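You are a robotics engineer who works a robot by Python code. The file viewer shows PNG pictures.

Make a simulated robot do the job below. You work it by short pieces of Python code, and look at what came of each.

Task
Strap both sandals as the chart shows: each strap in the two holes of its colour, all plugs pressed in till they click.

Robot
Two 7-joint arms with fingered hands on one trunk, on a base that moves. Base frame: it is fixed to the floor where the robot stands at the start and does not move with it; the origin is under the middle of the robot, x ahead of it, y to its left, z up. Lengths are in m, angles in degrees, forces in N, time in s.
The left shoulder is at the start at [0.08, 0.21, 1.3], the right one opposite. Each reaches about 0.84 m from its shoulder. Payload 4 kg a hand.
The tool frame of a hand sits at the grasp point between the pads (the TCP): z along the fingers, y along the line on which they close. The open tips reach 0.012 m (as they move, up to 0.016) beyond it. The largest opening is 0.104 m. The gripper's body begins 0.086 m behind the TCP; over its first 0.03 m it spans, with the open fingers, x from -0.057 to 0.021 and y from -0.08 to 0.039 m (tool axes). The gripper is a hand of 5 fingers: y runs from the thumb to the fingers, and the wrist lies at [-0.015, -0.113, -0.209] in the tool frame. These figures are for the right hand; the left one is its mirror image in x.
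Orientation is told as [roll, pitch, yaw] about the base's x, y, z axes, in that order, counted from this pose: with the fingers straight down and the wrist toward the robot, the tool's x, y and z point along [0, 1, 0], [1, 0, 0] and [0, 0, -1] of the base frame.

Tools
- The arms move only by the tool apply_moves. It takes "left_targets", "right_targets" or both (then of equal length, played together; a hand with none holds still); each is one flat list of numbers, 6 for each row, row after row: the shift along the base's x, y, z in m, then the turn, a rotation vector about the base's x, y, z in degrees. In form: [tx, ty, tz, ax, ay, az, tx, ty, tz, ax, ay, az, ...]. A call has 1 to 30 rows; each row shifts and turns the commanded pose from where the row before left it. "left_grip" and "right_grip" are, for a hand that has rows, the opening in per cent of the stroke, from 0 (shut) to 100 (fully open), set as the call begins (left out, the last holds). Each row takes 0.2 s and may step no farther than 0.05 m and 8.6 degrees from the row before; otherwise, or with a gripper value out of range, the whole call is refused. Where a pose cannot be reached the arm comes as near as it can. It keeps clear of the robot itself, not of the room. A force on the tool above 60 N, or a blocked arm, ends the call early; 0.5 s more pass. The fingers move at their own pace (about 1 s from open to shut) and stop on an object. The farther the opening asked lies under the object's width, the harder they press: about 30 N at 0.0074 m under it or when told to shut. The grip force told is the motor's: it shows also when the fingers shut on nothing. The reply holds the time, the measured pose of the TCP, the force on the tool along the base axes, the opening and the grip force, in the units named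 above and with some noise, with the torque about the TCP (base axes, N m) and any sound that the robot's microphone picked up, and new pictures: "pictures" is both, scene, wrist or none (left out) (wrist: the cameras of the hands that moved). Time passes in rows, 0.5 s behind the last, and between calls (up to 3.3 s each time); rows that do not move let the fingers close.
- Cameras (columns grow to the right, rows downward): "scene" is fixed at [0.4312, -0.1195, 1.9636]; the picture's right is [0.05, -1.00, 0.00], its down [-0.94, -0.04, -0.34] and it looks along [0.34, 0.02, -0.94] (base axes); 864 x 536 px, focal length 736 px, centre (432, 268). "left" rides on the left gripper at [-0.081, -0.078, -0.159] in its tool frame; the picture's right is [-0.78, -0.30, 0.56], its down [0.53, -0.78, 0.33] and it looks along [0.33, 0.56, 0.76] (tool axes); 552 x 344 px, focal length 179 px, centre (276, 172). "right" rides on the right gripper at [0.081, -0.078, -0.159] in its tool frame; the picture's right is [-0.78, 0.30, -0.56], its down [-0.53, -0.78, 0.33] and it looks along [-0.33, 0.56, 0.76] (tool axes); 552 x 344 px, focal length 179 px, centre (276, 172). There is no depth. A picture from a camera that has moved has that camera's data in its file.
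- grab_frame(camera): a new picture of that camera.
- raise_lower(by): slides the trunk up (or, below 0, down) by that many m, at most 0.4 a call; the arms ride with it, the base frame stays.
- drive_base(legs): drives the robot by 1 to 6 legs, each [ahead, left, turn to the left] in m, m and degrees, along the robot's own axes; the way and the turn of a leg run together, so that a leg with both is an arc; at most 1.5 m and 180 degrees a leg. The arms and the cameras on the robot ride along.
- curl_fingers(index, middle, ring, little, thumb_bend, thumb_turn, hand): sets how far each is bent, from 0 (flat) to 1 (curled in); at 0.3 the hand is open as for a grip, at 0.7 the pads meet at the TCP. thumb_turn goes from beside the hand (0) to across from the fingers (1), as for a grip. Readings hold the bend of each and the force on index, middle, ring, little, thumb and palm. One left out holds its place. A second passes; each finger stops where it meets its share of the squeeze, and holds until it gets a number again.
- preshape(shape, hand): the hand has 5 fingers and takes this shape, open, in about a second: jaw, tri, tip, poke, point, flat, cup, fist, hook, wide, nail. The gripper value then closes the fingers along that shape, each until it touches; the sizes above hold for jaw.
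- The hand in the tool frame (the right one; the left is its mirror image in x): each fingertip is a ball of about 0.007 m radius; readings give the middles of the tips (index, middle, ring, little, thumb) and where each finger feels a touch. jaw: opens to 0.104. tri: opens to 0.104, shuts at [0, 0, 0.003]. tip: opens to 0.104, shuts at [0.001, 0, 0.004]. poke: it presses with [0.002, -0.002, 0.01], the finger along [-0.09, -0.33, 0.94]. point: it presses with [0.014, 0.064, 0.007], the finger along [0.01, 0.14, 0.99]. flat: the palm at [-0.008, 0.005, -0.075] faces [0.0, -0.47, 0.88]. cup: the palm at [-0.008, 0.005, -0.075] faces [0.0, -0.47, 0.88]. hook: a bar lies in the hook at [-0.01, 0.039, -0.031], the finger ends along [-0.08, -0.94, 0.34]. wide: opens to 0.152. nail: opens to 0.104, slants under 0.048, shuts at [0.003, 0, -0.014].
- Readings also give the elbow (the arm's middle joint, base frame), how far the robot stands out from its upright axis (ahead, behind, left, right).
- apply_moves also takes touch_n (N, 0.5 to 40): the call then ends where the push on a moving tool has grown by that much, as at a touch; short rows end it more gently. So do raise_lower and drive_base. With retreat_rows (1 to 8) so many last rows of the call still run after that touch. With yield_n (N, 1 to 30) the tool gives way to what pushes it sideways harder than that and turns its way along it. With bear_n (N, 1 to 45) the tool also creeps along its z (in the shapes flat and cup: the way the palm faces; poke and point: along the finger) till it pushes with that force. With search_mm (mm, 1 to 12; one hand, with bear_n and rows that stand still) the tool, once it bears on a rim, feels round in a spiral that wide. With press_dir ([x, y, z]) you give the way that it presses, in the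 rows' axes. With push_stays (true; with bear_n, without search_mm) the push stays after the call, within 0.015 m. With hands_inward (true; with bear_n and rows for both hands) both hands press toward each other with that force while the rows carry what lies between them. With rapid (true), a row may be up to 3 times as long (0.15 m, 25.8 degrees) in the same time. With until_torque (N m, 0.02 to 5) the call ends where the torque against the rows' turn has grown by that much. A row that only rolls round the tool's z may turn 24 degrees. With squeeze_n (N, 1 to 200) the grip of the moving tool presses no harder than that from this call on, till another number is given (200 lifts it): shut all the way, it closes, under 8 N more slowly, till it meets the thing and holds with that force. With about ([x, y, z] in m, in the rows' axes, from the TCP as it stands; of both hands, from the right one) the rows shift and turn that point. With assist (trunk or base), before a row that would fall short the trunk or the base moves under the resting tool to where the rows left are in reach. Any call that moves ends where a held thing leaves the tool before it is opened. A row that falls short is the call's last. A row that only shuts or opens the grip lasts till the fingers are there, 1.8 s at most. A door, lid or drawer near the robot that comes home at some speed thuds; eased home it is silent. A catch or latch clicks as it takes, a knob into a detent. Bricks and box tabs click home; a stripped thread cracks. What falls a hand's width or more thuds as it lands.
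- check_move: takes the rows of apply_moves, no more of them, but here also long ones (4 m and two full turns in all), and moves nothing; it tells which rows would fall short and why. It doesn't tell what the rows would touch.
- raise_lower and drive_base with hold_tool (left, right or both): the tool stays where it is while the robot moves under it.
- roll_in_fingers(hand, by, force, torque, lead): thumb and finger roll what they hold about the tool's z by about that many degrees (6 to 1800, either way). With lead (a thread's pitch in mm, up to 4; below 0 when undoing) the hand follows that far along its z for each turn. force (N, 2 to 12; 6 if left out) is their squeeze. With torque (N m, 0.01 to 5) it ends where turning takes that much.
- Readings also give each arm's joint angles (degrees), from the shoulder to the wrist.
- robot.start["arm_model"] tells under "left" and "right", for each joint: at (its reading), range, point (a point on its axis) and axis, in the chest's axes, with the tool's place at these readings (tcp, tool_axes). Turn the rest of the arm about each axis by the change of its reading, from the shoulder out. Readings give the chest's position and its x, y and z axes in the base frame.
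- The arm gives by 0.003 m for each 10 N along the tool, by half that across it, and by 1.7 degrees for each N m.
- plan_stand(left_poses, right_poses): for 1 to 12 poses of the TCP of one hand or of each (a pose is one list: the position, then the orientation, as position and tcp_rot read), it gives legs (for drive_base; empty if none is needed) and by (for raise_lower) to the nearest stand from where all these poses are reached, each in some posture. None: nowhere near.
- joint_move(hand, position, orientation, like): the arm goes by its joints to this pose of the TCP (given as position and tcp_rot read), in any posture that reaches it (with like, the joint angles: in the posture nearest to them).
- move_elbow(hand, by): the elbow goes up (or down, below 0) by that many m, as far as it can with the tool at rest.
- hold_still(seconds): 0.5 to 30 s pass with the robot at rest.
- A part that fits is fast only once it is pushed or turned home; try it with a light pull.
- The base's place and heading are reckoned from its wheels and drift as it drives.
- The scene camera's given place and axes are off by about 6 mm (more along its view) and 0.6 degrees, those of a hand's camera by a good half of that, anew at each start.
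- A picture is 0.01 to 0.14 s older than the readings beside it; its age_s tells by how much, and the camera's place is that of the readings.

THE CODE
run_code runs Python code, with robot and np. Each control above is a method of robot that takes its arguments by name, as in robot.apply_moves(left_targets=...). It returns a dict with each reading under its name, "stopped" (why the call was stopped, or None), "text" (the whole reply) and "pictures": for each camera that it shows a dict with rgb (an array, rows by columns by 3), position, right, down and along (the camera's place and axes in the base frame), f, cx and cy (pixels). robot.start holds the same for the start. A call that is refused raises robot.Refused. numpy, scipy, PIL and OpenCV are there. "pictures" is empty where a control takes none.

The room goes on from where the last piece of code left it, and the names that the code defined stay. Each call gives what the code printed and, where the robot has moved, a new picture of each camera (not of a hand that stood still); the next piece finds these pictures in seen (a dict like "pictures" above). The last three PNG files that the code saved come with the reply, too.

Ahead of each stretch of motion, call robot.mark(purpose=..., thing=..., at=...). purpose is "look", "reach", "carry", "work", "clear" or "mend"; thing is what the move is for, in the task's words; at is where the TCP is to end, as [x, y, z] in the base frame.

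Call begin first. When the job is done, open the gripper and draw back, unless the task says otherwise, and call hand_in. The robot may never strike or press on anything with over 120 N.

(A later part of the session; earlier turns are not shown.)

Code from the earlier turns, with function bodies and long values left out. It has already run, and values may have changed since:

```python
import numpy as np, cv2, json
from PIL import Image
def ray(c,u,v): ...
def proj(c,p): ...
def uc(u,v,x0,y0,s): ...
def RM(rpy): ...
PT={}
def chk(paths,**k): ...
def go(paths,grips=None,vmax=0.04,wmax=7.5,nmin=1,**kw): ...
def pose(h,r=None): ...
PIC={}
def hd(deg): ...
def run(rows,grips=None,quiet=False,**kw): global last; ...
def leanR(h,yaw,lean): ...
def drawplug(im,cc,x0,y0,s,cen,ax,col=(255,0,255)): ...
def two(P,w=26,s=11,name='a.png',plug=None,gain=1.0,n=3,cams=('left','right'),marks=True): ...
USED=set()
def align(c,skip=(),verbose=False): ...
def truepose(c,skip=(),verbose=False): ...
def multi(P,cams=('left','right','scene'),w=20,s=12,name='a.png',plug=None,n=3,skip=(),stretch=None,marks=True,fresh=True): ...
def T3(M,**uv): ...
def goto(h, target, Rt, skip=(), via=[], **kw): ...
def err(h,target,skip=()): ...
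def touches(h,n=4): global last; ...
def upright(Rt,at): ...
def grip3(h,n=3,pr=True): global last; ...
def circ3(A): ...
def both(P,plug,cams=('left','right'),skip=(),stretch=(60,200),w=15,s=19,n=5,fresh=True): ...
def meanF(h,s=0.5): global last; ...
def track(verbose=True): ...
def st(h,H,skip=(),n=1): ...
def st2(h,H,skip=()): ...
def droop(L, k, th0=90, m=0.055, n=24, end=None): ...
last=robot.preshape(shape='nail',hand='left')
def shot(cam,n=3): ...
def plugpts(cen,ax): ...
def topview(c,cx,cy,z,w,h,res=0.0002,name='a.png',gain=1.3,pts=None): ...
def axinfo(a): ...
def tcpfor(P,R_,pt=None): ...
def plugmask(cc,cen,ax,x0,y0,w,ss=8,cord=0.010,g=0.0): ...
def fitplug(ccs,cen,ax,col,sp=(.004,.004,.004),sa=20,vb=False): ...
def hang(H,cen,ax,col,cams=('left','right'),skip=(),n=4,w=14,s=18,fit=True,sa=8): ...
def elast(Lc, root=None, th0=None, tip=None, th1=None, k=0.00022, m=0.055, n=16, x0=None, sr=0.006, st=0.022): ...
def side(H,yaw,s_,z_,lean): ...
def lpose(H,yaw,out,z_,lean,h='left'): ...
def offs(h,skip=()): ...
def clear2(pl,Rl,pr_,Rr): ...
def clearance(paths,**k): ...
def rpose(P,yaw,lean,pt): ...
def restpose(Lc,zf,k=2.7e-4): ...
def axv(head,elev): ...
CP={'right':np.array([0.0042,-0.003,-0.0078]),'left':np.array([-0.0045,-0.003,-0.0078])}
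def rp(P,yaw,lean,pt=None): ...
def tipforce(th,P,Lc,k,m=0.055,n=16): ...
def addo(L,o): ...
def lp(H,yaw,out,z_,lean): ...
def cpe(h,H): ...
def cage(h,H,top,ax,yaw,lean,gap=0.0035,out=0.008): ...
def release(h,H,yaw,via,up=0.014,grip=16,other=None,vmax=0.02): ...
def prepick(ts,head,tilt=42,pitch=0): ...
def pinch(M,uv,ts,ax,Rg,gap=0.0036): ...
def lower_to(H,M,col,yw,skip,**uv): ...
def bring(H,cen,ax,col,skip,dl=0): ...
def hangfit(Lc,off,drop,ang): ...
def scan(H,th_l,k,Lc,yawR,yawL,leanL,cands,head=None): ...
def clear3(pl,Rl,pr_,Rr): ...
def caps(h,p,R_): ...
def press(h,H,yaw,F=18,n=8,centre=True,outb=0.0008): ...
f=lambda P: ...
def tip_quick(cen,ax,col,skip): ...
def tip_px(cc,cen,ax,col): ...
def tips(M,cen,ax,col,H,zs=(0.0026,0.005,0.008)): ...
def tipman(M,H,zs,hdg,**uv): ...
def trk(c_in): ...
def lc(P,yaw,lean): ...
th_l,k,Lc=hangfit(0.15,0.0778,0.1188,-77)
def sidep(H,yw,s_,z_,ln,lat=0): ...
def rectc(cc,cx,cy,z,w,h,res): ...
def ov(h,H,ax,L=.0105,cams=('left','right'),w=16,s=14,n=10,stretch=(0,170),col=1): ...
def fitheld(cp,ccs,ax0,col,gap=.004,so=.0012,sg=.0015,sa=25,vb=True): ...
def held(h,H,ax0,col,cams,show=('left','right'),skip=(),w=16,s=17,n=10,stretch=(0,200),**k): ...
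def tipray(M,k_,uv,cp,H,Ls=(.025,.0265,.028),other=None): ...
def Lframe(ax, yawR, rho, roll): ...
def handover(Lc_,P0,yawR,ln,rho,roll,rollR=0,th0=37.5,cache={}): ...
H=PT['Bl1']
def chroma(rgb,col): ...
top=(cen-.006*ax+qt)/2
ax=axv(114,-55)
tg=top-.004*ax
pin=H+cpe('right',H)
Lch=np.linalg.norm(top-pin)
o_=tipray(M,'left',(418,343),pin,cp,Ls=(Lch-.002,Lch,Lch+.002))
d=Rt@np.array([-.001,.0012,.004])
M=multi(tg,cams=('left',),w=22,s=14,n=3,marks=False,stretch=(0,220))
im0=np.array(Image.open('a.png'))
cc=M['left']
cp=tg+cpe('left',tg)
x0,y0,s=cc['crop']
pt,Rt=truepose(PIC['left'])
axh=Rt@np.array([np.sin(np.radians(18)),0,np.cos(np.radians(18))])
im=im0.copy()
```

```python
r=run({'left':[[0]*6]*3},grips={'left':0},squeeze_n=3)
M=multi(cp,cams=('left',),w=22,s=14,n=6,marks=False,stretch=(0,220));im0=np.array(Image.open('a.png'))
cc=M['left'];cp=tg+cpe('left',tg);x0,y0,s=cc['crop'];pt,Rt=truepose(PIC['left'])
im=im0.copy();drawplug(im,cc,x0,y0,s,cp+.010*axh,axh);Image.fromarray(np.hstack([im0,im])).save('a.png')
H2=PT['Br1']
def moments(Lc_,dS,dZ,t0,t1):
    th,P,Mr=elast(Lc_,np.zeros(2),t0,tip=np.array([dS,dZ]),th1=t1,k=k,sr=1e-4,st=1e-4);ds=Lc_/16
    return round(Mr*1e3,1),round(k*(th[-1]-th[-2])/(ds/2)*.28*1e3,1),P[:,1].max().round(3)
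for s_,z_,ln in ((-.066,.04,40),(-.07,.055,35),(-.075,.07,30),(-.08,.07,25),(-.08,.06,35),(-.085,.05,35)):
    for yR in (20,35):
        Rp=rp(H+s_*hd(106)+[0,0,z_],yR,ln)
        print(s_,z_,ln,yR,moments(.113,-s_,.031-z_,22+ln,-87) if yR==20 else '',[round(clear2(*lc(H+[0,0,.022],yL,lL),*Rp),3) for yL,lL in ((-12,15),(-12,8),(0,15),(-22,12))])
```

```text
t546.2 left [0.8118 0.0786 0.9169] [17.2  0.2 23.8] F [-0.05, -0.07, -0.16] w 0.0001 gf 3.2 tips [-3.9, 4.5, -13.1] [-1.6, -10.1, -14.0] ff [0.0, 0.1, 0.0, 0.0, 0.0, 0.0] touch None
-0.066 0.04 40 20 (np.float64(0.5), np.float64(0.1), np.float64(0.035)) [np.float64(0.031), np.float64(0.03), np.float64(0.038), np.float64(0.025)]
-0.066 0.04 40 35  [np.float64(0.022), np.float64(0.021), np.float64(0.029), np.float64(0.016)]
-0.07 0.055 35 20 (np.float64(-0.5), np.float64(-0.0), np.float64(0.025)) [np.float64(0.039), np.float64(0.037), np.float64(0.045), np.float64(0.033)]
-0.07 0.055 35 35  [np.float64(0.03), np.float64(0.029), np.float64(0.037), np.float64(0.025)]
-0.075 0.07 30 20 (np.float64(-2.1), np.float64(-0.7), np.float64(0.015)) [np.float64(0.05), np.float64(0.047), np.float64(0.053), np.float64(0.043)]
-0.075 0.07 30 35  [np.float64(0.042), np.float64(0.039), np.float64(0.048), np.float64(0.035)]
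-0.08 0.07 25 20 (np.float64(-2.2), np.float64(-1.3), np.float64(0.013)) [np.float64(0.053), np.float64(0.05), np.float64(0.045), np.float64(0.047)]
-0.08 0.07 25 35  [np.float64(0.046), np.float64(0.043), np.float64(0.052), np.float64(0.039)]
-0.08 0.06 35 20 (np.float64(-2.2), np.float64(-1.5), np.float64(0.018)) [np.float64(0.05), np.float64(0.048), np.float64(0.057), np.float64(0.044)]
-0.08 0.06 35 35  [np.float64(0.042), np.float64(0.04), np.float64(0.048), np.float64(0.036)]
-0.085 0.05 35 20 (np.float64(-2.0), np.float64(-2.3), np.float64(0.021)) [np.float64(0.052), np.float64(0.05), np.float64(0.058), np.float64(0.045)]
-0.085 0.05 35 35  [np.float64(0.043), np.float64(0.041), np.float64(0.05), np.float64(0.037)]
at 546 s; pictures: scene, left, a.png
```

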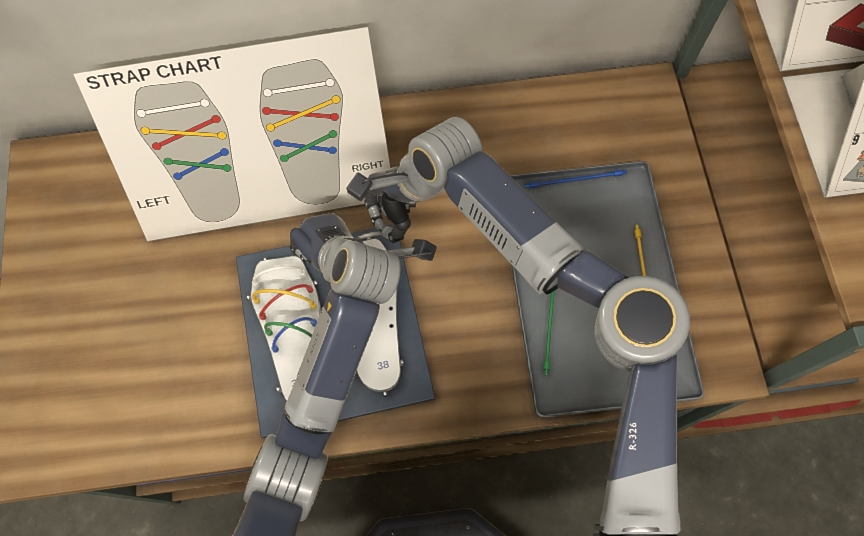

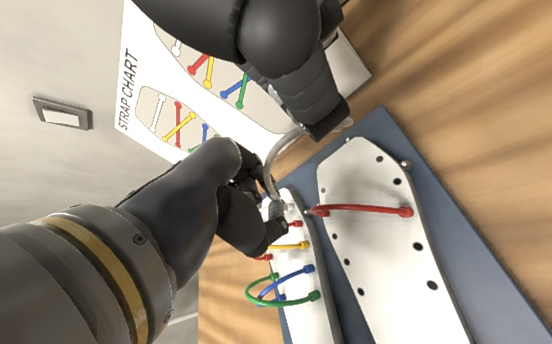

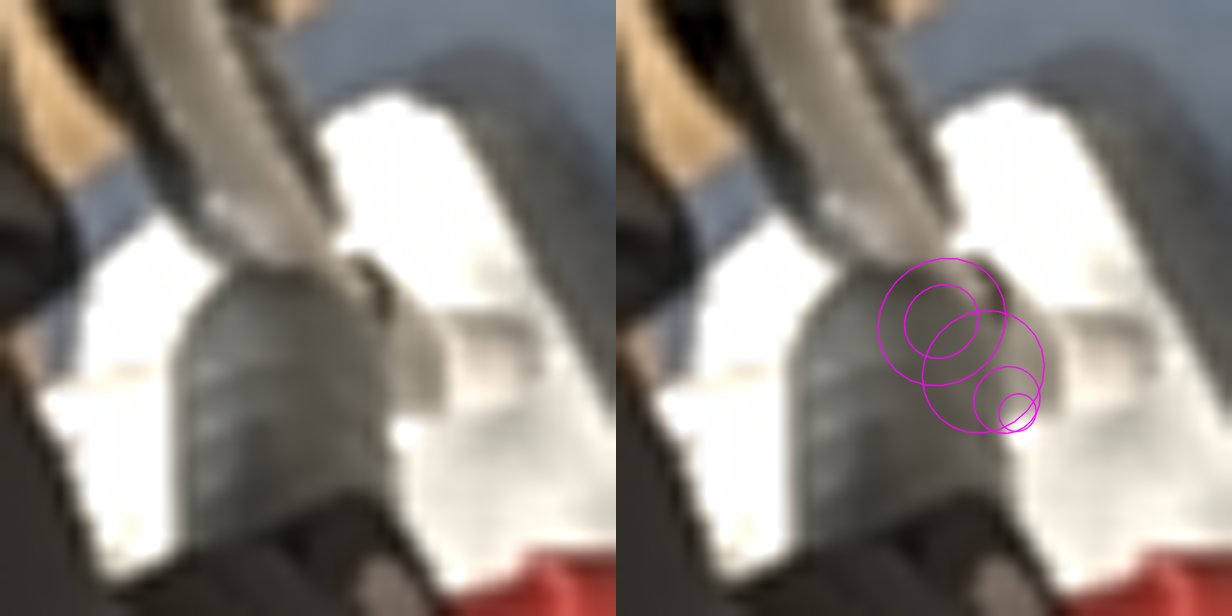

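```python
oL=offs('left');oR=offs('right');print(oL,oR)
yL=-12
pL=addo([(tcpfor(H+[-.010,.006,.064],RM([4,0,10]),CP['left']),RM([4,0,10])),lc(H+[-.002,.001,.047],-5,9),lc(H+[0,0,.034],yL,14)],oL)
pR=addo([(tcpfor(H+[.018,-.076,.102],RM([25,14,34]),CP['right']),RM([25,14,34])),(tcpfor(H+[.019,-.071,.076],RM([31,6,31]),CP['right']),RM([31,6,31])),rp(H-.07*hd(106)+[0,0,.055],28,35)],oR)
print(clearance({'left':pL,'right':pR},vmax=0.012,wmax=4));chk({'left':pL,'right':pR},vmax=0.012,wmax=4)
robot.mark(purpose='carry',thing='white strap plug to hole (right sandal)',at=pL[-1][0].tolist())
r=go({'left':pL,'right':pR},vmax=0.012,wmax=4)
pt,Rt=truepose(PIC['left']);axh=Rt@np.array([np.sin(np.radians(15)),0,np.cos(np.radians(15))]);print(axinfo(axh))
M=ov('left',H,axh,L=.010,s=17,stretch=(60,255))
```

```text
[-0.0015  0.0012 -0.0005] [-0.0003  0.0007 -0.0005]
[0.028 0.028 0.032 0.039 0.048 0.051 0.049 0.046 0.042 0.039 0.036 0.034 0.032 0.031]
left 13 rows; model err 0.0 q end [-11.  43.  14.  70.  16. -83. -17.] elbow [0.47 0.09 0.94]
right 13 rows; model err 0.0 q end [ 20.  59. -62.  61.  72. -52.  19.] elbow [ 0.6  -0.38  1.01]
every row is in reach
left fingertips at the last pose, as now bent (base frame): [[0.839, 0.063, 0.89], [0.835, 0.087, 0.924], [0.835, 0.104, 0.928], [0.837, 0.116, 0.931], [0.825, 0.069, 0.892]]
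right fingertips at the last pose, as now bent (base frame): [[0.857, -0.002, 0.91], [0.866, -0.036, 0.934], [0.872, -0.053, 0.932], [0.877, -0.064, 0.931], [0.846, -0.01, 0.909]]
t549.4 left [0.8352 0.0655 0.8762] [-14.1  -0.3 -11.9] F [0.7, 0.5, 0.0] w 0.0001 gf 2.9 tips [-3.9, 4.5, -13.1] [-3.4, -10.0, -15.0] ff [0.0, 0.0, 0.0, 0.0, 0.0, 0.1] touch None
t549.4 right [ 0.8521 -0.0012  0.8987] [34.8  0.2 27.9] F [-0.9, -0.3, 0.1] w 0.0002 gf 3.3 tips [5.0, 5.7, -13.9] [3.2, -9.1, -14.5] ff [0.0, 0.1, 0.0, 0.0, 0.6, 0.0] touch [None, None, None, None, [-1.7, -3.5, -6.4]]
heading 61 elev -89
cord point [ 0.5  1.3 33.5] model tip [0.8 1.8 7.5]
at 549 s; pictures: scene, right, left, a.png
```

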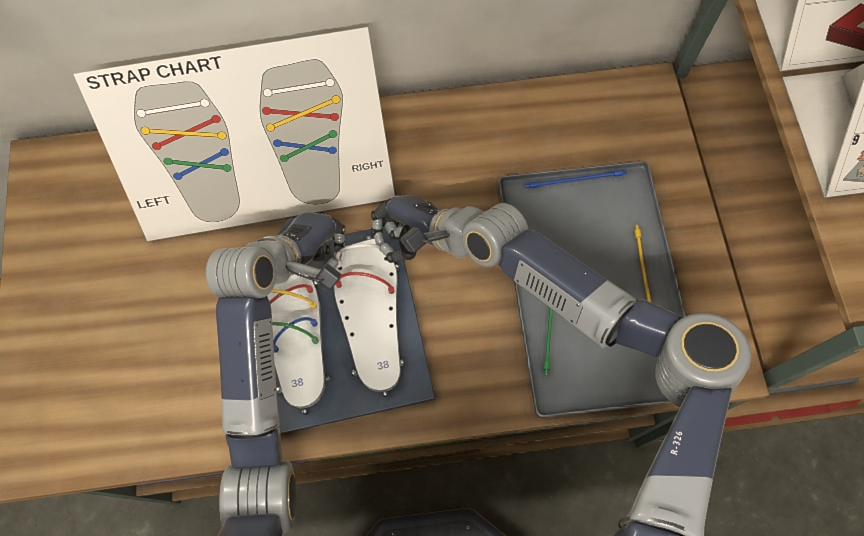

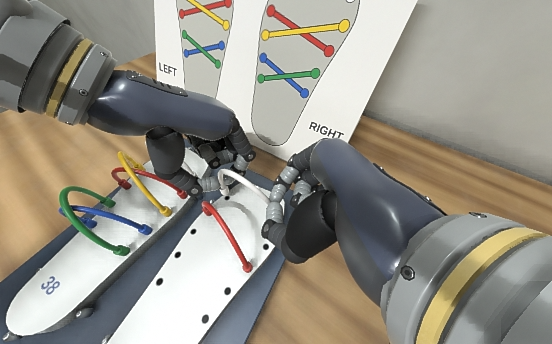

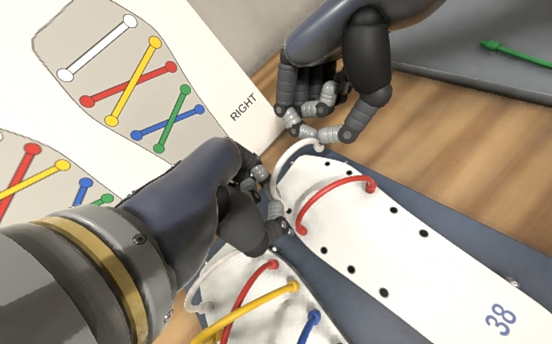

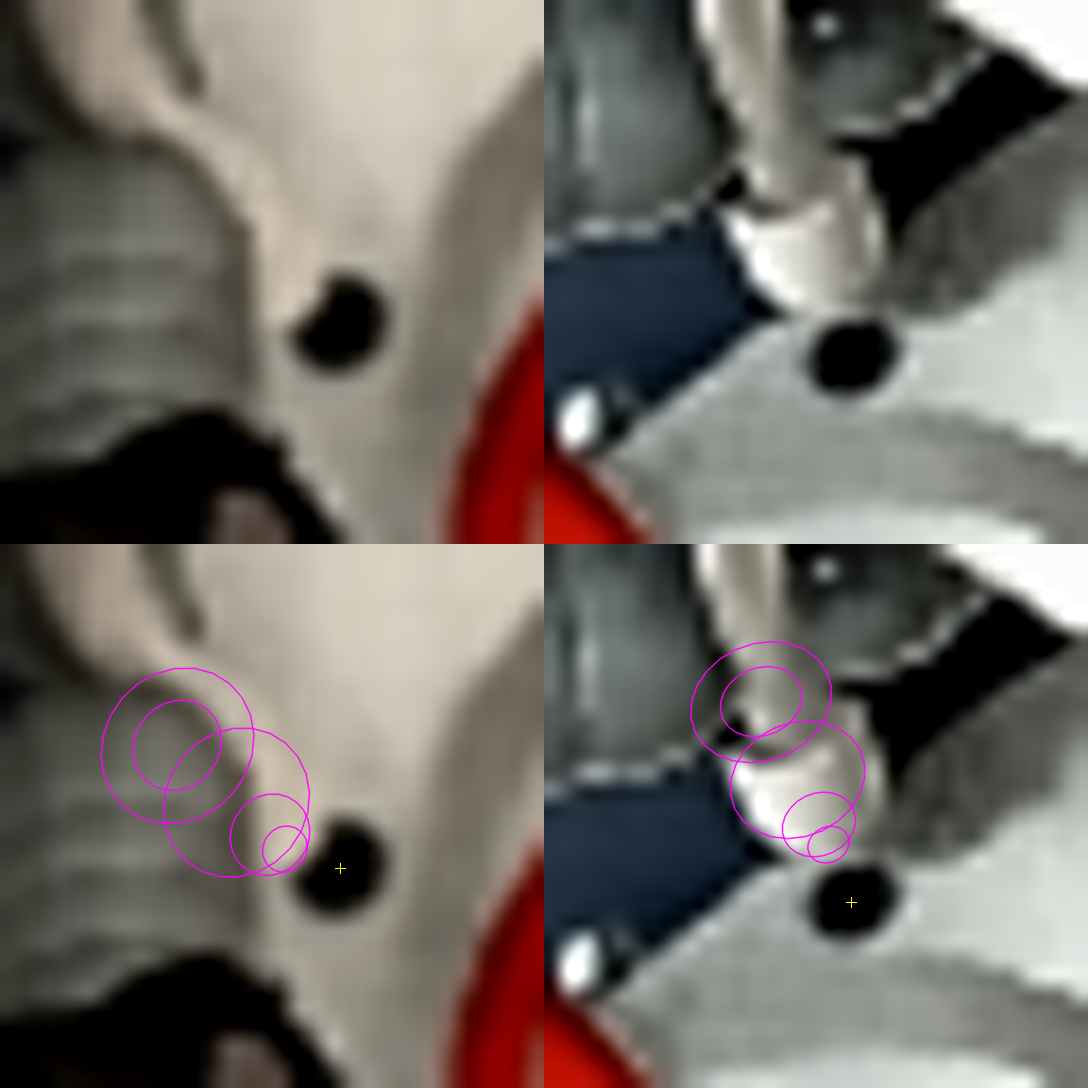

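```python
qb,e1=T3(M,left=(252,255),right=(818,255));qt,e2=T3(M,left=(190,200),right=(791,176))
print((qb-H)*1000,e1,(qt-H)*1000,e2);a_=(qb-qt)/np.linalg.norm(qb-qt);print(axinfo(a_),np.linalg.norm(qb-qt),(qb+.01*a_-H)*1000)
M=both(H+[0,0,.012],((qb+qt)/2,a_),stretch=(90,255),w=16,s=17,fresh=False)
```

```text
[ 1.333   0.8741 14.6226] [0.0001, 0.0001] [ 1.9495  1.1201 25.5189] [0.0001, 0.0001]
heading -158 elev -87 0.0109165431961502 [0.7683 0.6489 4.6411]
at 549 s; pictures: a.png
```

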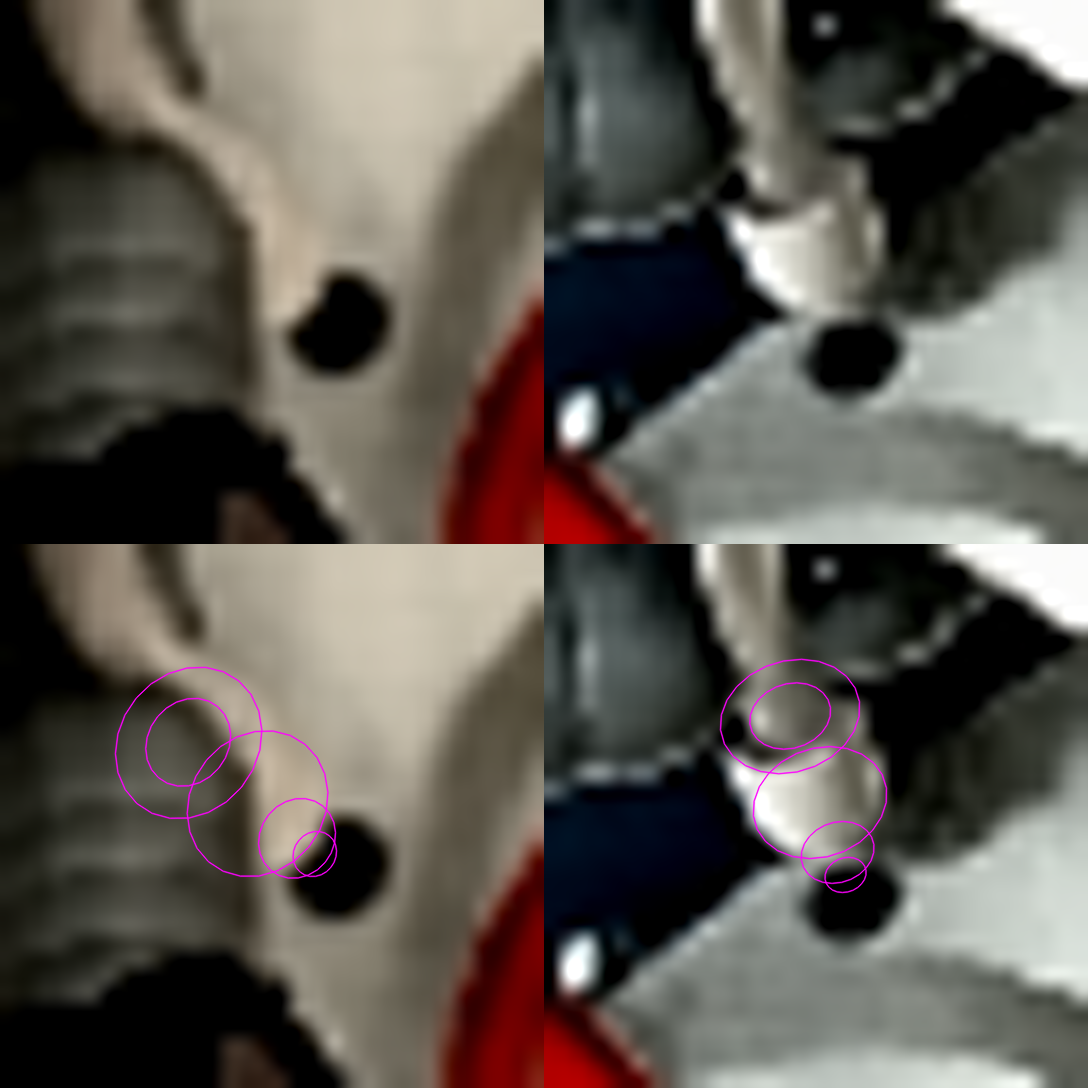

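```python
r=run({'left':[[-.0008,-.0008,-.0008,0,0,0],[-.0006,-.0007,-.0012,0,0,0]]+[[0,0,-.0016,0,0,0]]*4},touch_n=2.0)
M=multi(H+[0,0,.010],cams=('left','right'),n=8,w=16,s=17,marks=False);print(cpe('left',H)*1000)
M=both(H+[0,0,.010],(H+[0,0,.014],axv(0,-90)),stretch=(70,255),w=16,s=17,fresh=False)
```

```text
t551.0 left [0.8313 0.0634 0.8663] [-14.1  -0.3 -11.8] F [-0.5, -0.3, 1.8] w 0.0001 gf 2.9 tips [-3.9, 4.5, -13.1] [-3.4, -10.0, -15.0] ff [0.0, 0.1, 0.0, 0.1, 0.0, 0.1] touch None
[-1.5448 -0.2265 24.9118]
at 551 s; pictures: scene, left, a.png
```

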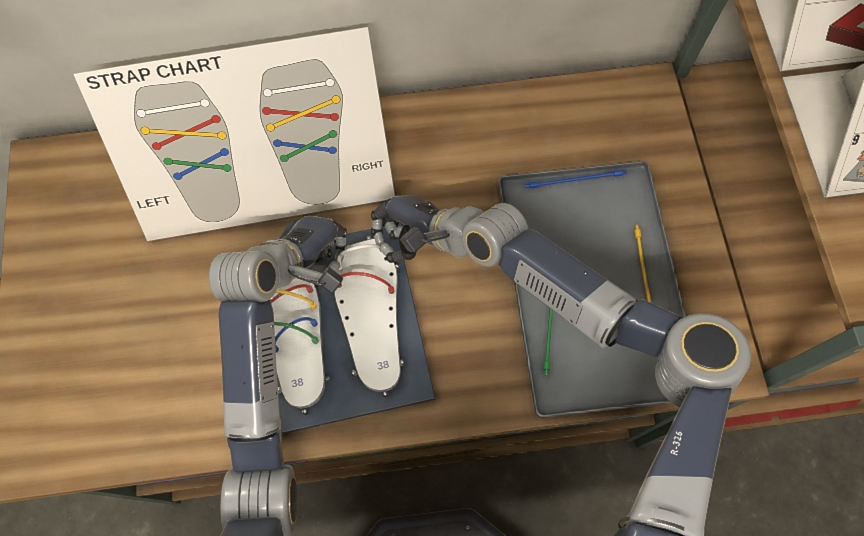

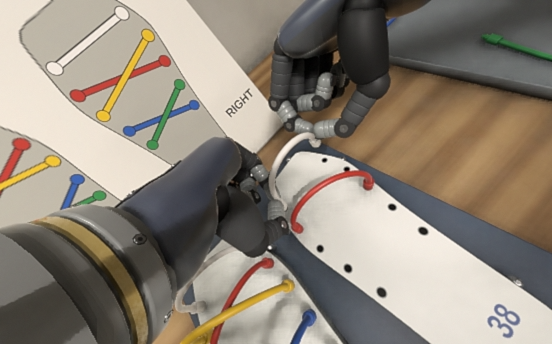

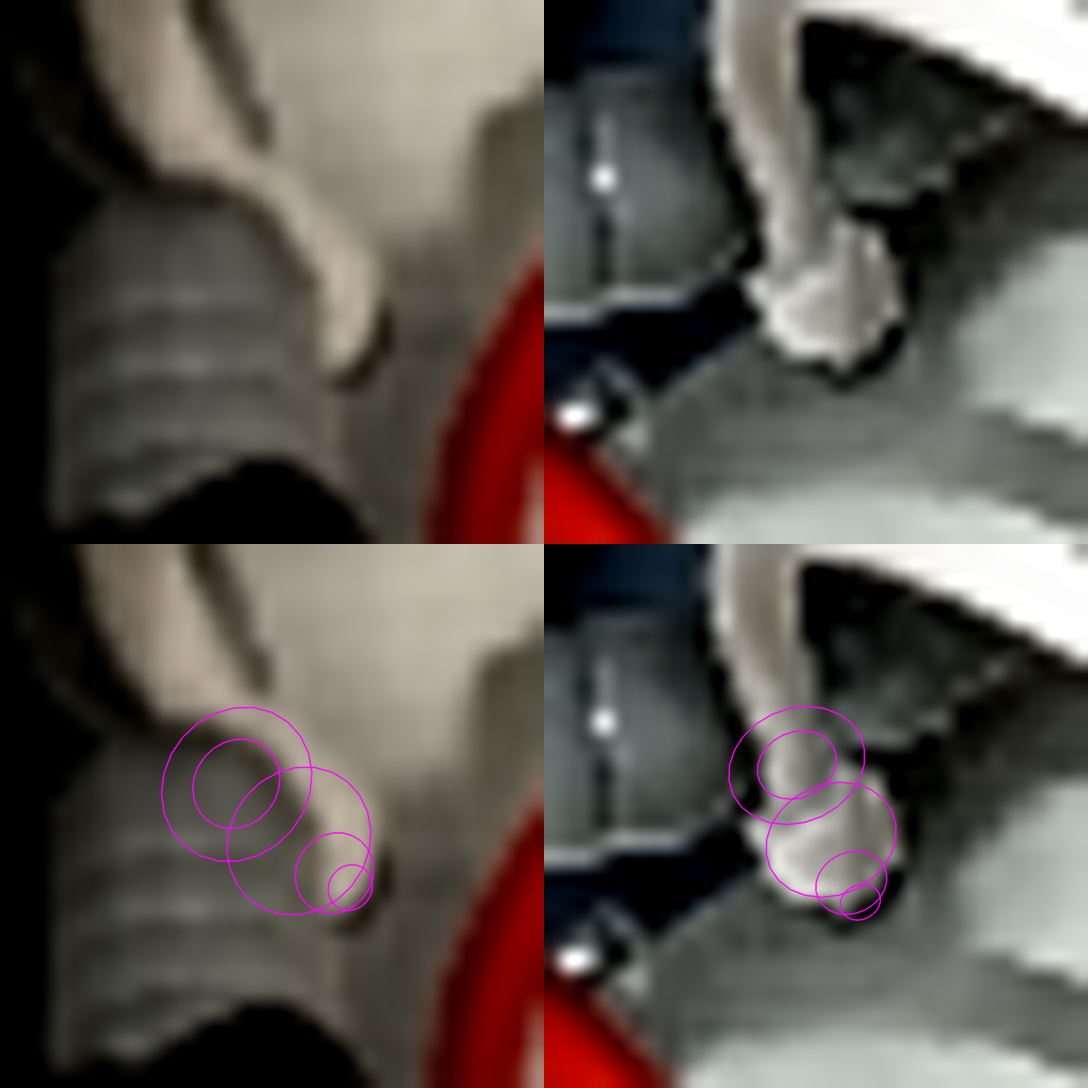

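```python
robot.mark(purpose='work',thing='white strap plug (right sandal): press in',at=(pose('left')[0]-[0,0,.01]).tolist())
r=run({'left':[[0.0003,0.0002,-.0008,0,0,0]]+[[0]*6]*7},bear_n=19,press_dir=[0,0,-1]);print(cpe('left',H)*1000,last['left_contact_force'],last['left_ft_torque'])
USED.add('Bl1') if isinstance(USED,set) else USED.append('Bl1')
```

```text
t552.9 left [0.834  0.0661 0.8558] [-14.   -1.  -11.7] F [-0.44, 1.11, 11.52] w 0.0026 gf 2.8 tips [-4.1, 4.5, -15.3] [-3.5, -9.3, -17.4] ff [0.0, 0.1, 0.0, 0.0, 7.4, 0.0] touch [None, None, None, None, [-0.4, -4.3, -8.4]]
   >>  {'heard': 'snap'}
[ 0.4525  1.1181 12.5563] [-1.7, 1.1, 17.3] [0.0, 0.07, -0.01]
at 553 s; pictures: scene, left
```

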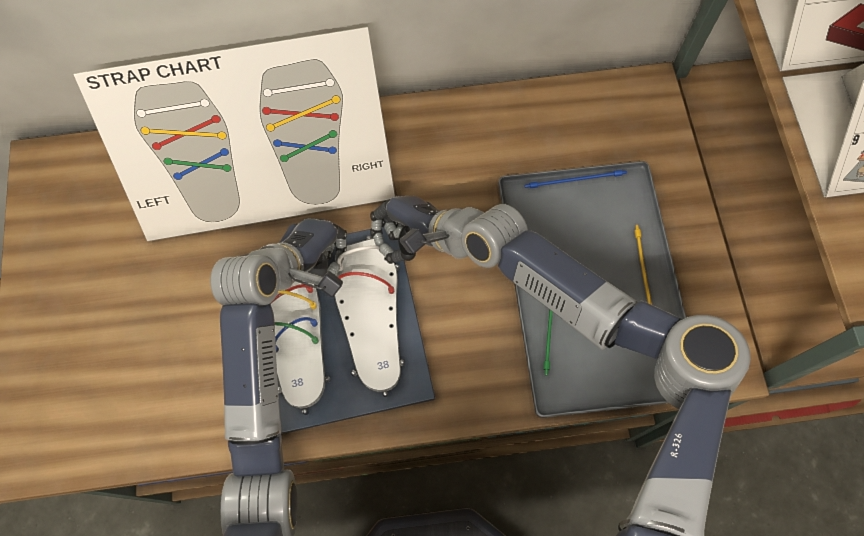

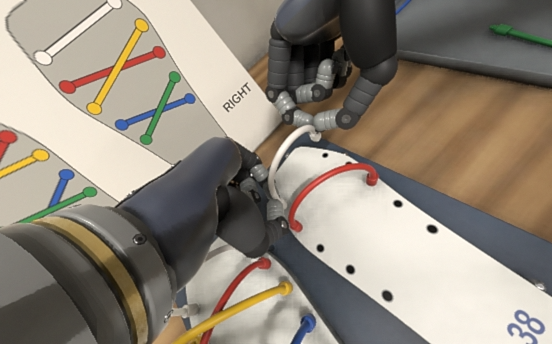

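```python
H2=PT['Br1'];cp=H2+cpe('right',H2);print((cp-H2)*1000)
M=multi(cp+[0,0,-.01],cams=('left','right','scene'),n=10,w=20,s=13,marks=False,stretch=(40,240))
for k_ in M:print(k_,((proj(M[k_],cp)-M[k_]['crop'][:2])*13+[M[k_]['off'],0]).round())
```

```text
[-0.9416  4.306  55.911 ]
left [241. 171.]
right [792. 218.]
scene [1298.  237.]
at 553 s; pictures: a.png
```

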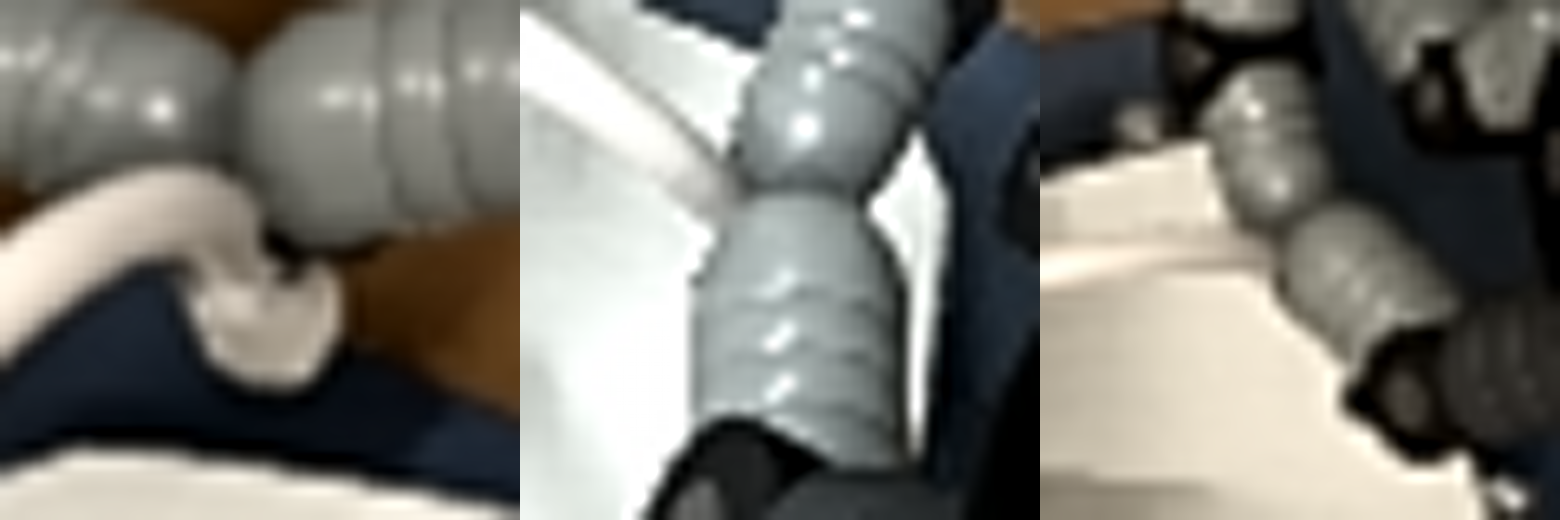

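```python
pt,Rt=truepose(PIC['right']);cq=cp+0.003*Rt[:,2];cl=M['left'];print(cl['position'],M['right']['position'],ray(cl,*proj(cl,cp))[1])
o,d=ray(cl,*uc(261,275,*cl['crop']));o,d2=ray(cl,*uc(273,328,*cl['crop']))
for dt in (.002,.004,.006):
    top=o+((cq-o)@d+dt)*d;b=(top-o)@d2;bot=o+(b+np.sqrt(b*b-((top-o)@(top-o)-.012**2)))*d2;a_=(bot-top)/.012
    print('top-cp tool',(Rt.T@(top-cp)*1000).round(1),axinfo(a_),'tool',(Rt.T@a_).round(2),'tip-H2',((top+.022*a_-H2)*1000).round(1))
    if dt==.004:cen,ax=top+.006*a_,a_
M=both(cp+[0,0,-.01],(cen,ax),cams=('left','right','scene'),stretch=(40,240),w=20,s=12,fresh=False)
```

```text
[0.7453 0.0436 1.0295] [ 0.796  -0.0581  1.0726] [ 0.6254 -0.2863 -0.7259]
top-cp tool [-1.4 -1.6  7.5] heading -22 elev -69 tool [-0.76  0.24  0.61] tip-H2 [ 3.6  3.3 28.4]
top-cp tool [-3.1 -0.8  8.2] heading -22 elev -69 tool [-0.76  0.24  0.61] tip-H2 [ 4.7  2.8 26.9]
top-cp tool [-4.8 -0.   8.8] heading -21 elev -69 tool [-0.75  0.23  0.61] tip-H2 [ 5.8  2.3 25.4]
at 553 s; pictures: a.png
```

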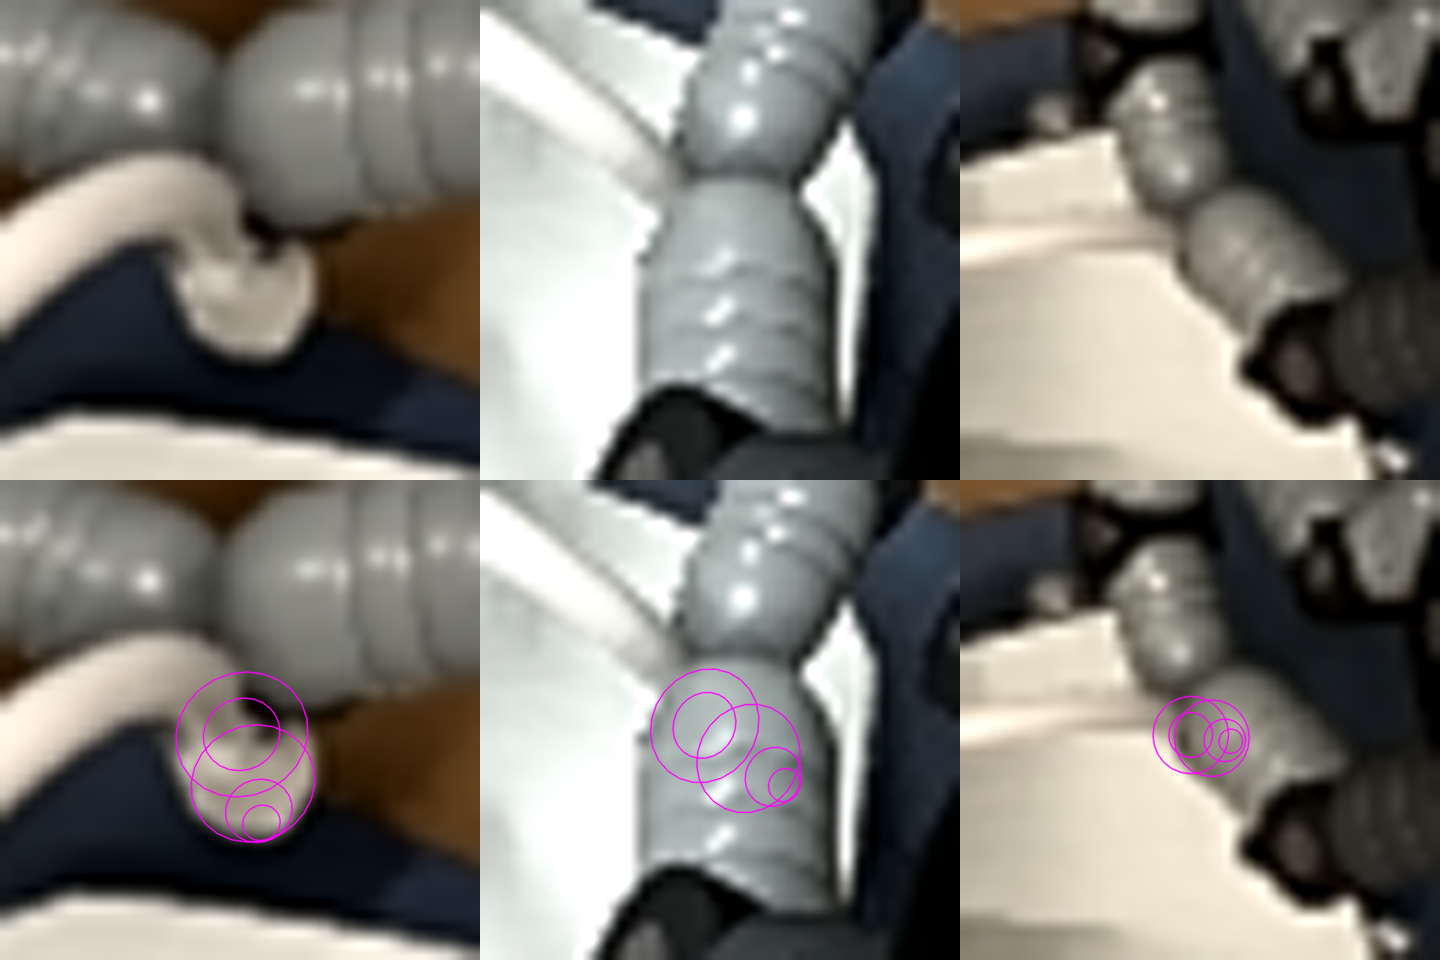

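```python
a_tool=Rt.T@ax;tip_tool=Rt.T@(cen+.016*ax-pt)
RR=RM([42,4,26]);print(axinfo(RR@a_tool))
oR=offs('right')
tR=(H2+[0,0,.005]-RR@tip_tool+oR,RR)
Ls=lc([0.785,0.135,0.958],6,12)
print('clear',clear2(*Ls,*tR),clear2(*Ls,*rp(H2+[0,0,.014],24,7)))
robot.mark(purpose='work',thing='white strap plug (light pull check)',at=(pose('left')[0]+[0,0,.005]).tolist())
run({'left':[[0,0,.0055,0,0,0]]*2+[[0,0,.001,0,0,0]]},quiet=True);print('pull',cpe('left',H)*1000,last['left_contact_force'])
p,Rc=pose('left');od=hd(yL+90)
pL=[(p+.004*od+[0,0,.002],Rc),(p+.014*od+[0,0,.016],Rc),lc(H+.024*od+[0,0,.065],-8,13),lc([0.815,0.11,0.948],-2,12),Ls]
pR=[tR]
print(clearance({'left':pL,'right':pR},vmax=0.016))
robot.mark(purpose='carry',thing='white strap: second plug to hole (left hand lets go)',at=tR[0].tolist())
r=go({'left':pL,'right':pR},grips={'left':16},vmax=0.016)
track()
H2=PT['Br1'];pt,Rt=truepose(PIC['right']);ax=Rt@a_tool;tip=pt+Rt@tip_tool;print('model tip',(tip-H2)*1000)
M=both(H2+[0,0,.012],(tip-.016*ax,ax),cams=('left','right'),stretch=(60,255),w=16,s=17,n=10)
```

```text
heading -16 elev -77
clear 0.14481727302294986 0.08592632107436252
pull [-0.8417  0.6731 15.2783] [0.3, 0.5, 3.6]
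[0.036 0.039 0.043 0.047 0.055 0.069 0.085 0.102 0.119 0.136 0.145]
t556.1 left [0.7849 0.1383 0.9467] [-11.6   0.5   6. ] F [0.2, 0.5, -0.2] w 0.0164 gf 0.0 tips [-3.4, 15.6, -13.6] [-1.8, -15.3, -15.2] ff [0.1, 0.1, 0.0, 0.1, 0.0, 0.1] touch None
t556.1 right [ 0.8502 -0.0066  0.8779] [42.   3.9 26.2] F [-0.3, 0.3, 0.0] w 0.0002 gf 3.0 tips [5.0, 5.7, -13.9] [3.2, -9.1, -14.5] ff [0.0, 0.1, 0.1, 0.0, 0.7, 0.0] touch [None, None, None, None, [-0.9, -3.1, -7.0]]
A not seen
B 6 holes; shift [0.4 1.2] turn 0.65; 
model tip [ 1.0145 -3.6242  4.7689]
at 556 s; pictures: scene, right, left, a.png
```

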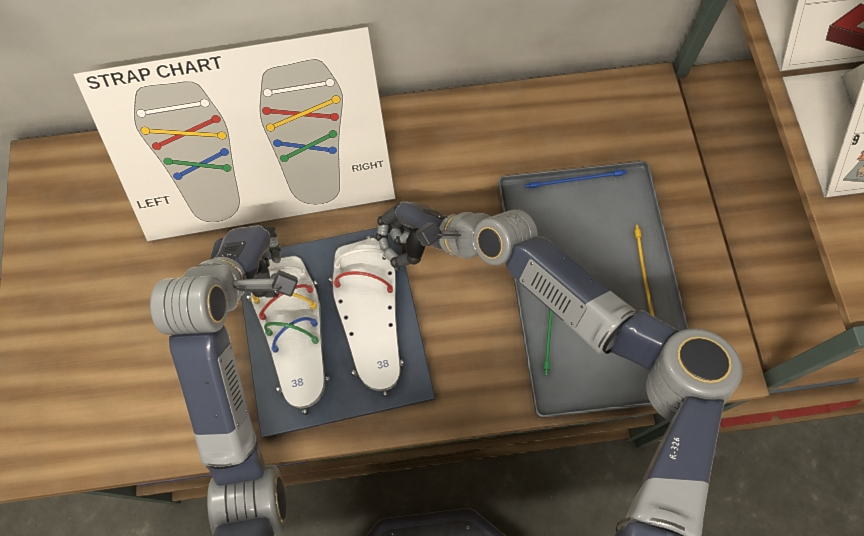

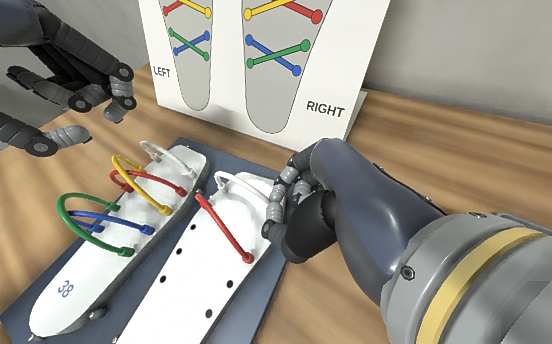

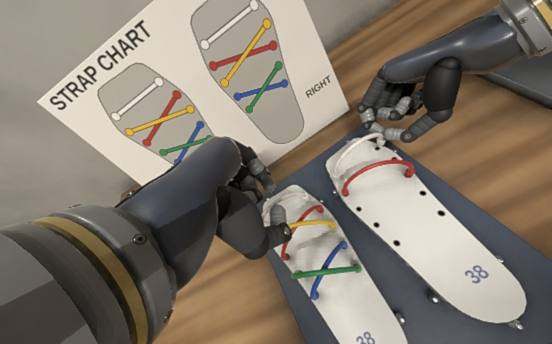

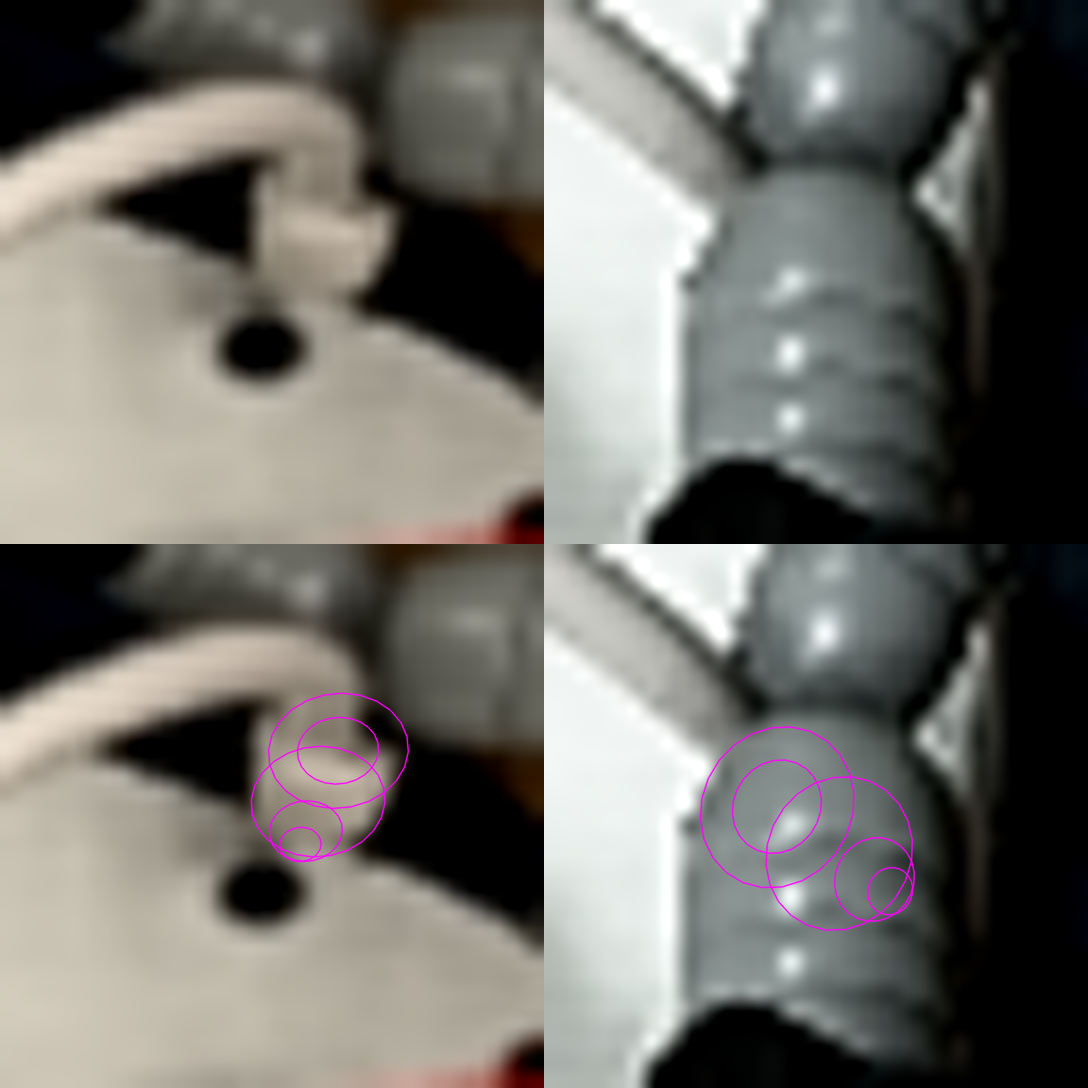

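```python
r=run({'right':[[-.0007,.0016,-.0003,0,0,0],[-.0007,.0016,-.0012,0,0,0]]+[[0,0,-.0016,0,0,0]]*4},touch_n=2.0)
M=multi(H2+[0,0,.012],cams=('left','right'),n=10,w=16,s=17,marks=False)
pt,Rt=truepose(PIC['right']);ax=Rt@a_tool;tip=pt+Rt@tip_tool;print('model tip',(tip-H2)*1000,cpe('right',H2)*1000)
M=both(H2+[0,0,.012],(tip-.016*ax,ax),cams=('left','right'),stretch=(60,255),w=16,s=17,fresh=False)
```

```text
t557.9 right [ 0.8472 -0.0007  0.8697] [42.   3.9 26.3] F [-0.1, -0.2, 1.3] w 0.0002 gf 3.0 tips [5.0, 5.7, -13.9] [3.2, -9.1, -14.5] ff [0.4, 0.0, 0.0, 0.0, 1.6, 0.1] touch [[0.8, 1.3, -7.1], None, None, None, [-1.3, -2.9, -7.3]]
model tip [-2.3852  3.1897 -2.5644] [-5.9887  3.0388 27.3997]
at 558 s; pictures: scene, right, a.png
```

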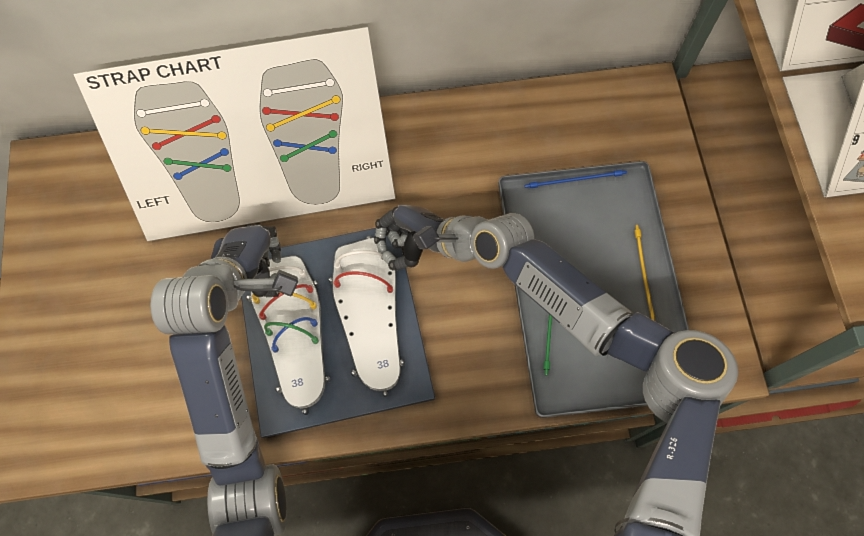

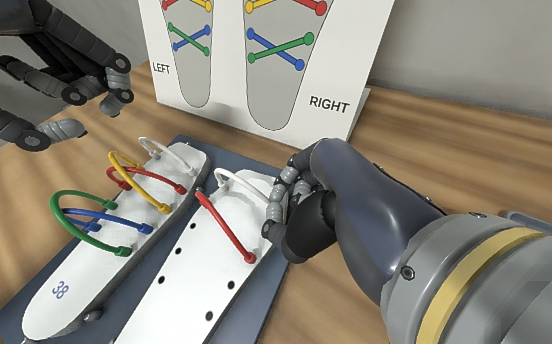

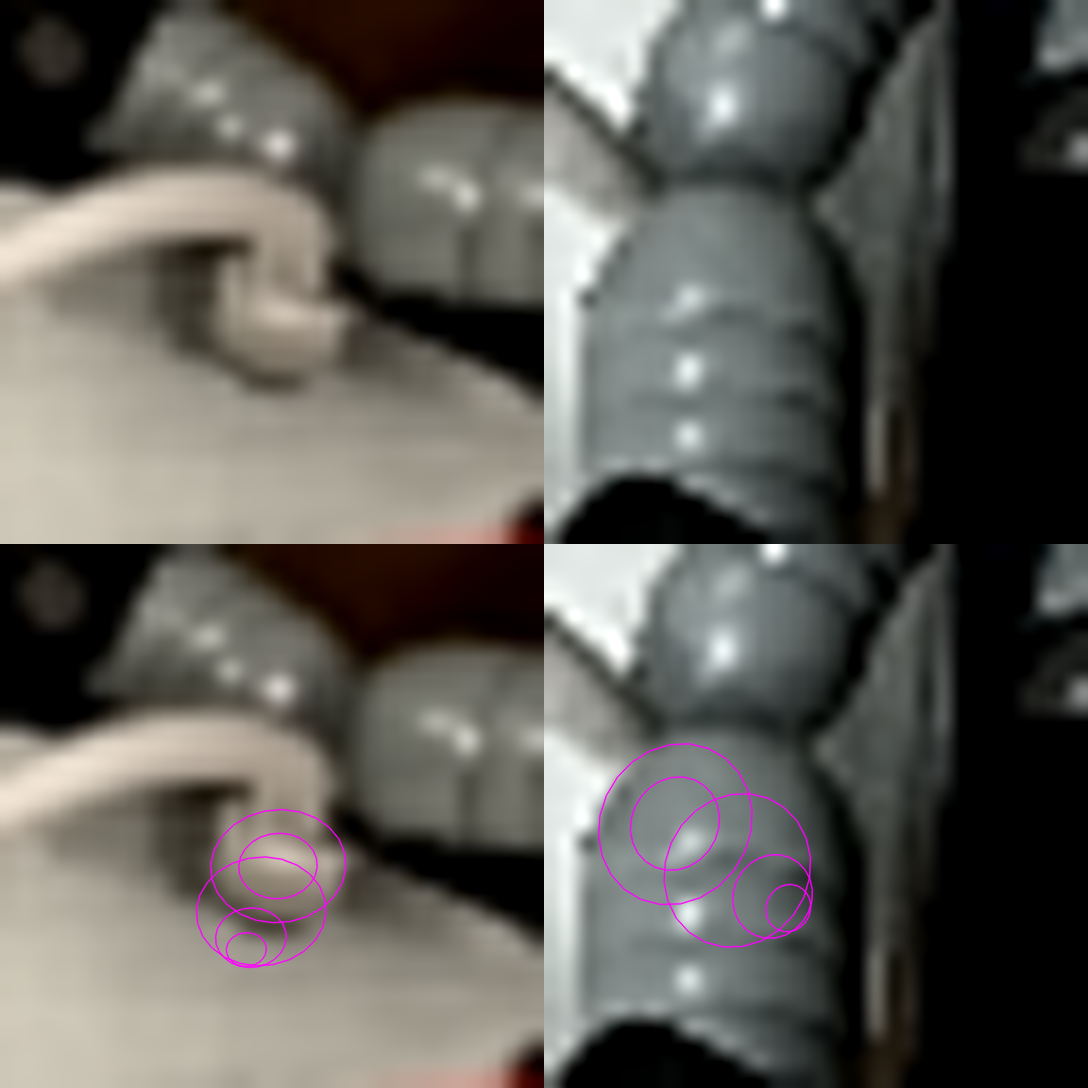

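```python
cl=M['left'];o,d=ray(cl,*uc(285,283,*cl['crop']));tip=H2+[0,0,-.002];b=(tip-o)@d;top=o+(b-np.sqrt(b*b-((tip-o)@(tip-o)-.022**2)))*d
ax=(tip-top)/.022;print((top-H2)*1000,axinfo(ax))
a=align(PIC['right'],(),True);a=align(PIC['left'],(),True)
print(pose('right')[0],truepose(PIC['right'])[0],last['right_position'])
M=both(H2+[0,0,.012],(top+.006*ax,ax),cams=('left','right'),stretch=(60,255),w=16,s=17,fresh=False)
Image.fromarray(np.clip(PIC['right']['rgb'],0,255).astype(np.uint8)).resize((1104,688),Image.BICUBIC).save('right.png')
```

```text
[-4.4073  2.5072 19.4077] heading -30 elev -77
left 5 holes [-0.5  0.2  0.7 -0.  -1.   0.3] rms 0.02
[ 0.8472 -0.0007  0.8697] [ 0.8472 -0.0007  0.8697] [0.8479, -0.0027, 0.8688]
at 558 s; pictures: a.png, right.png
```

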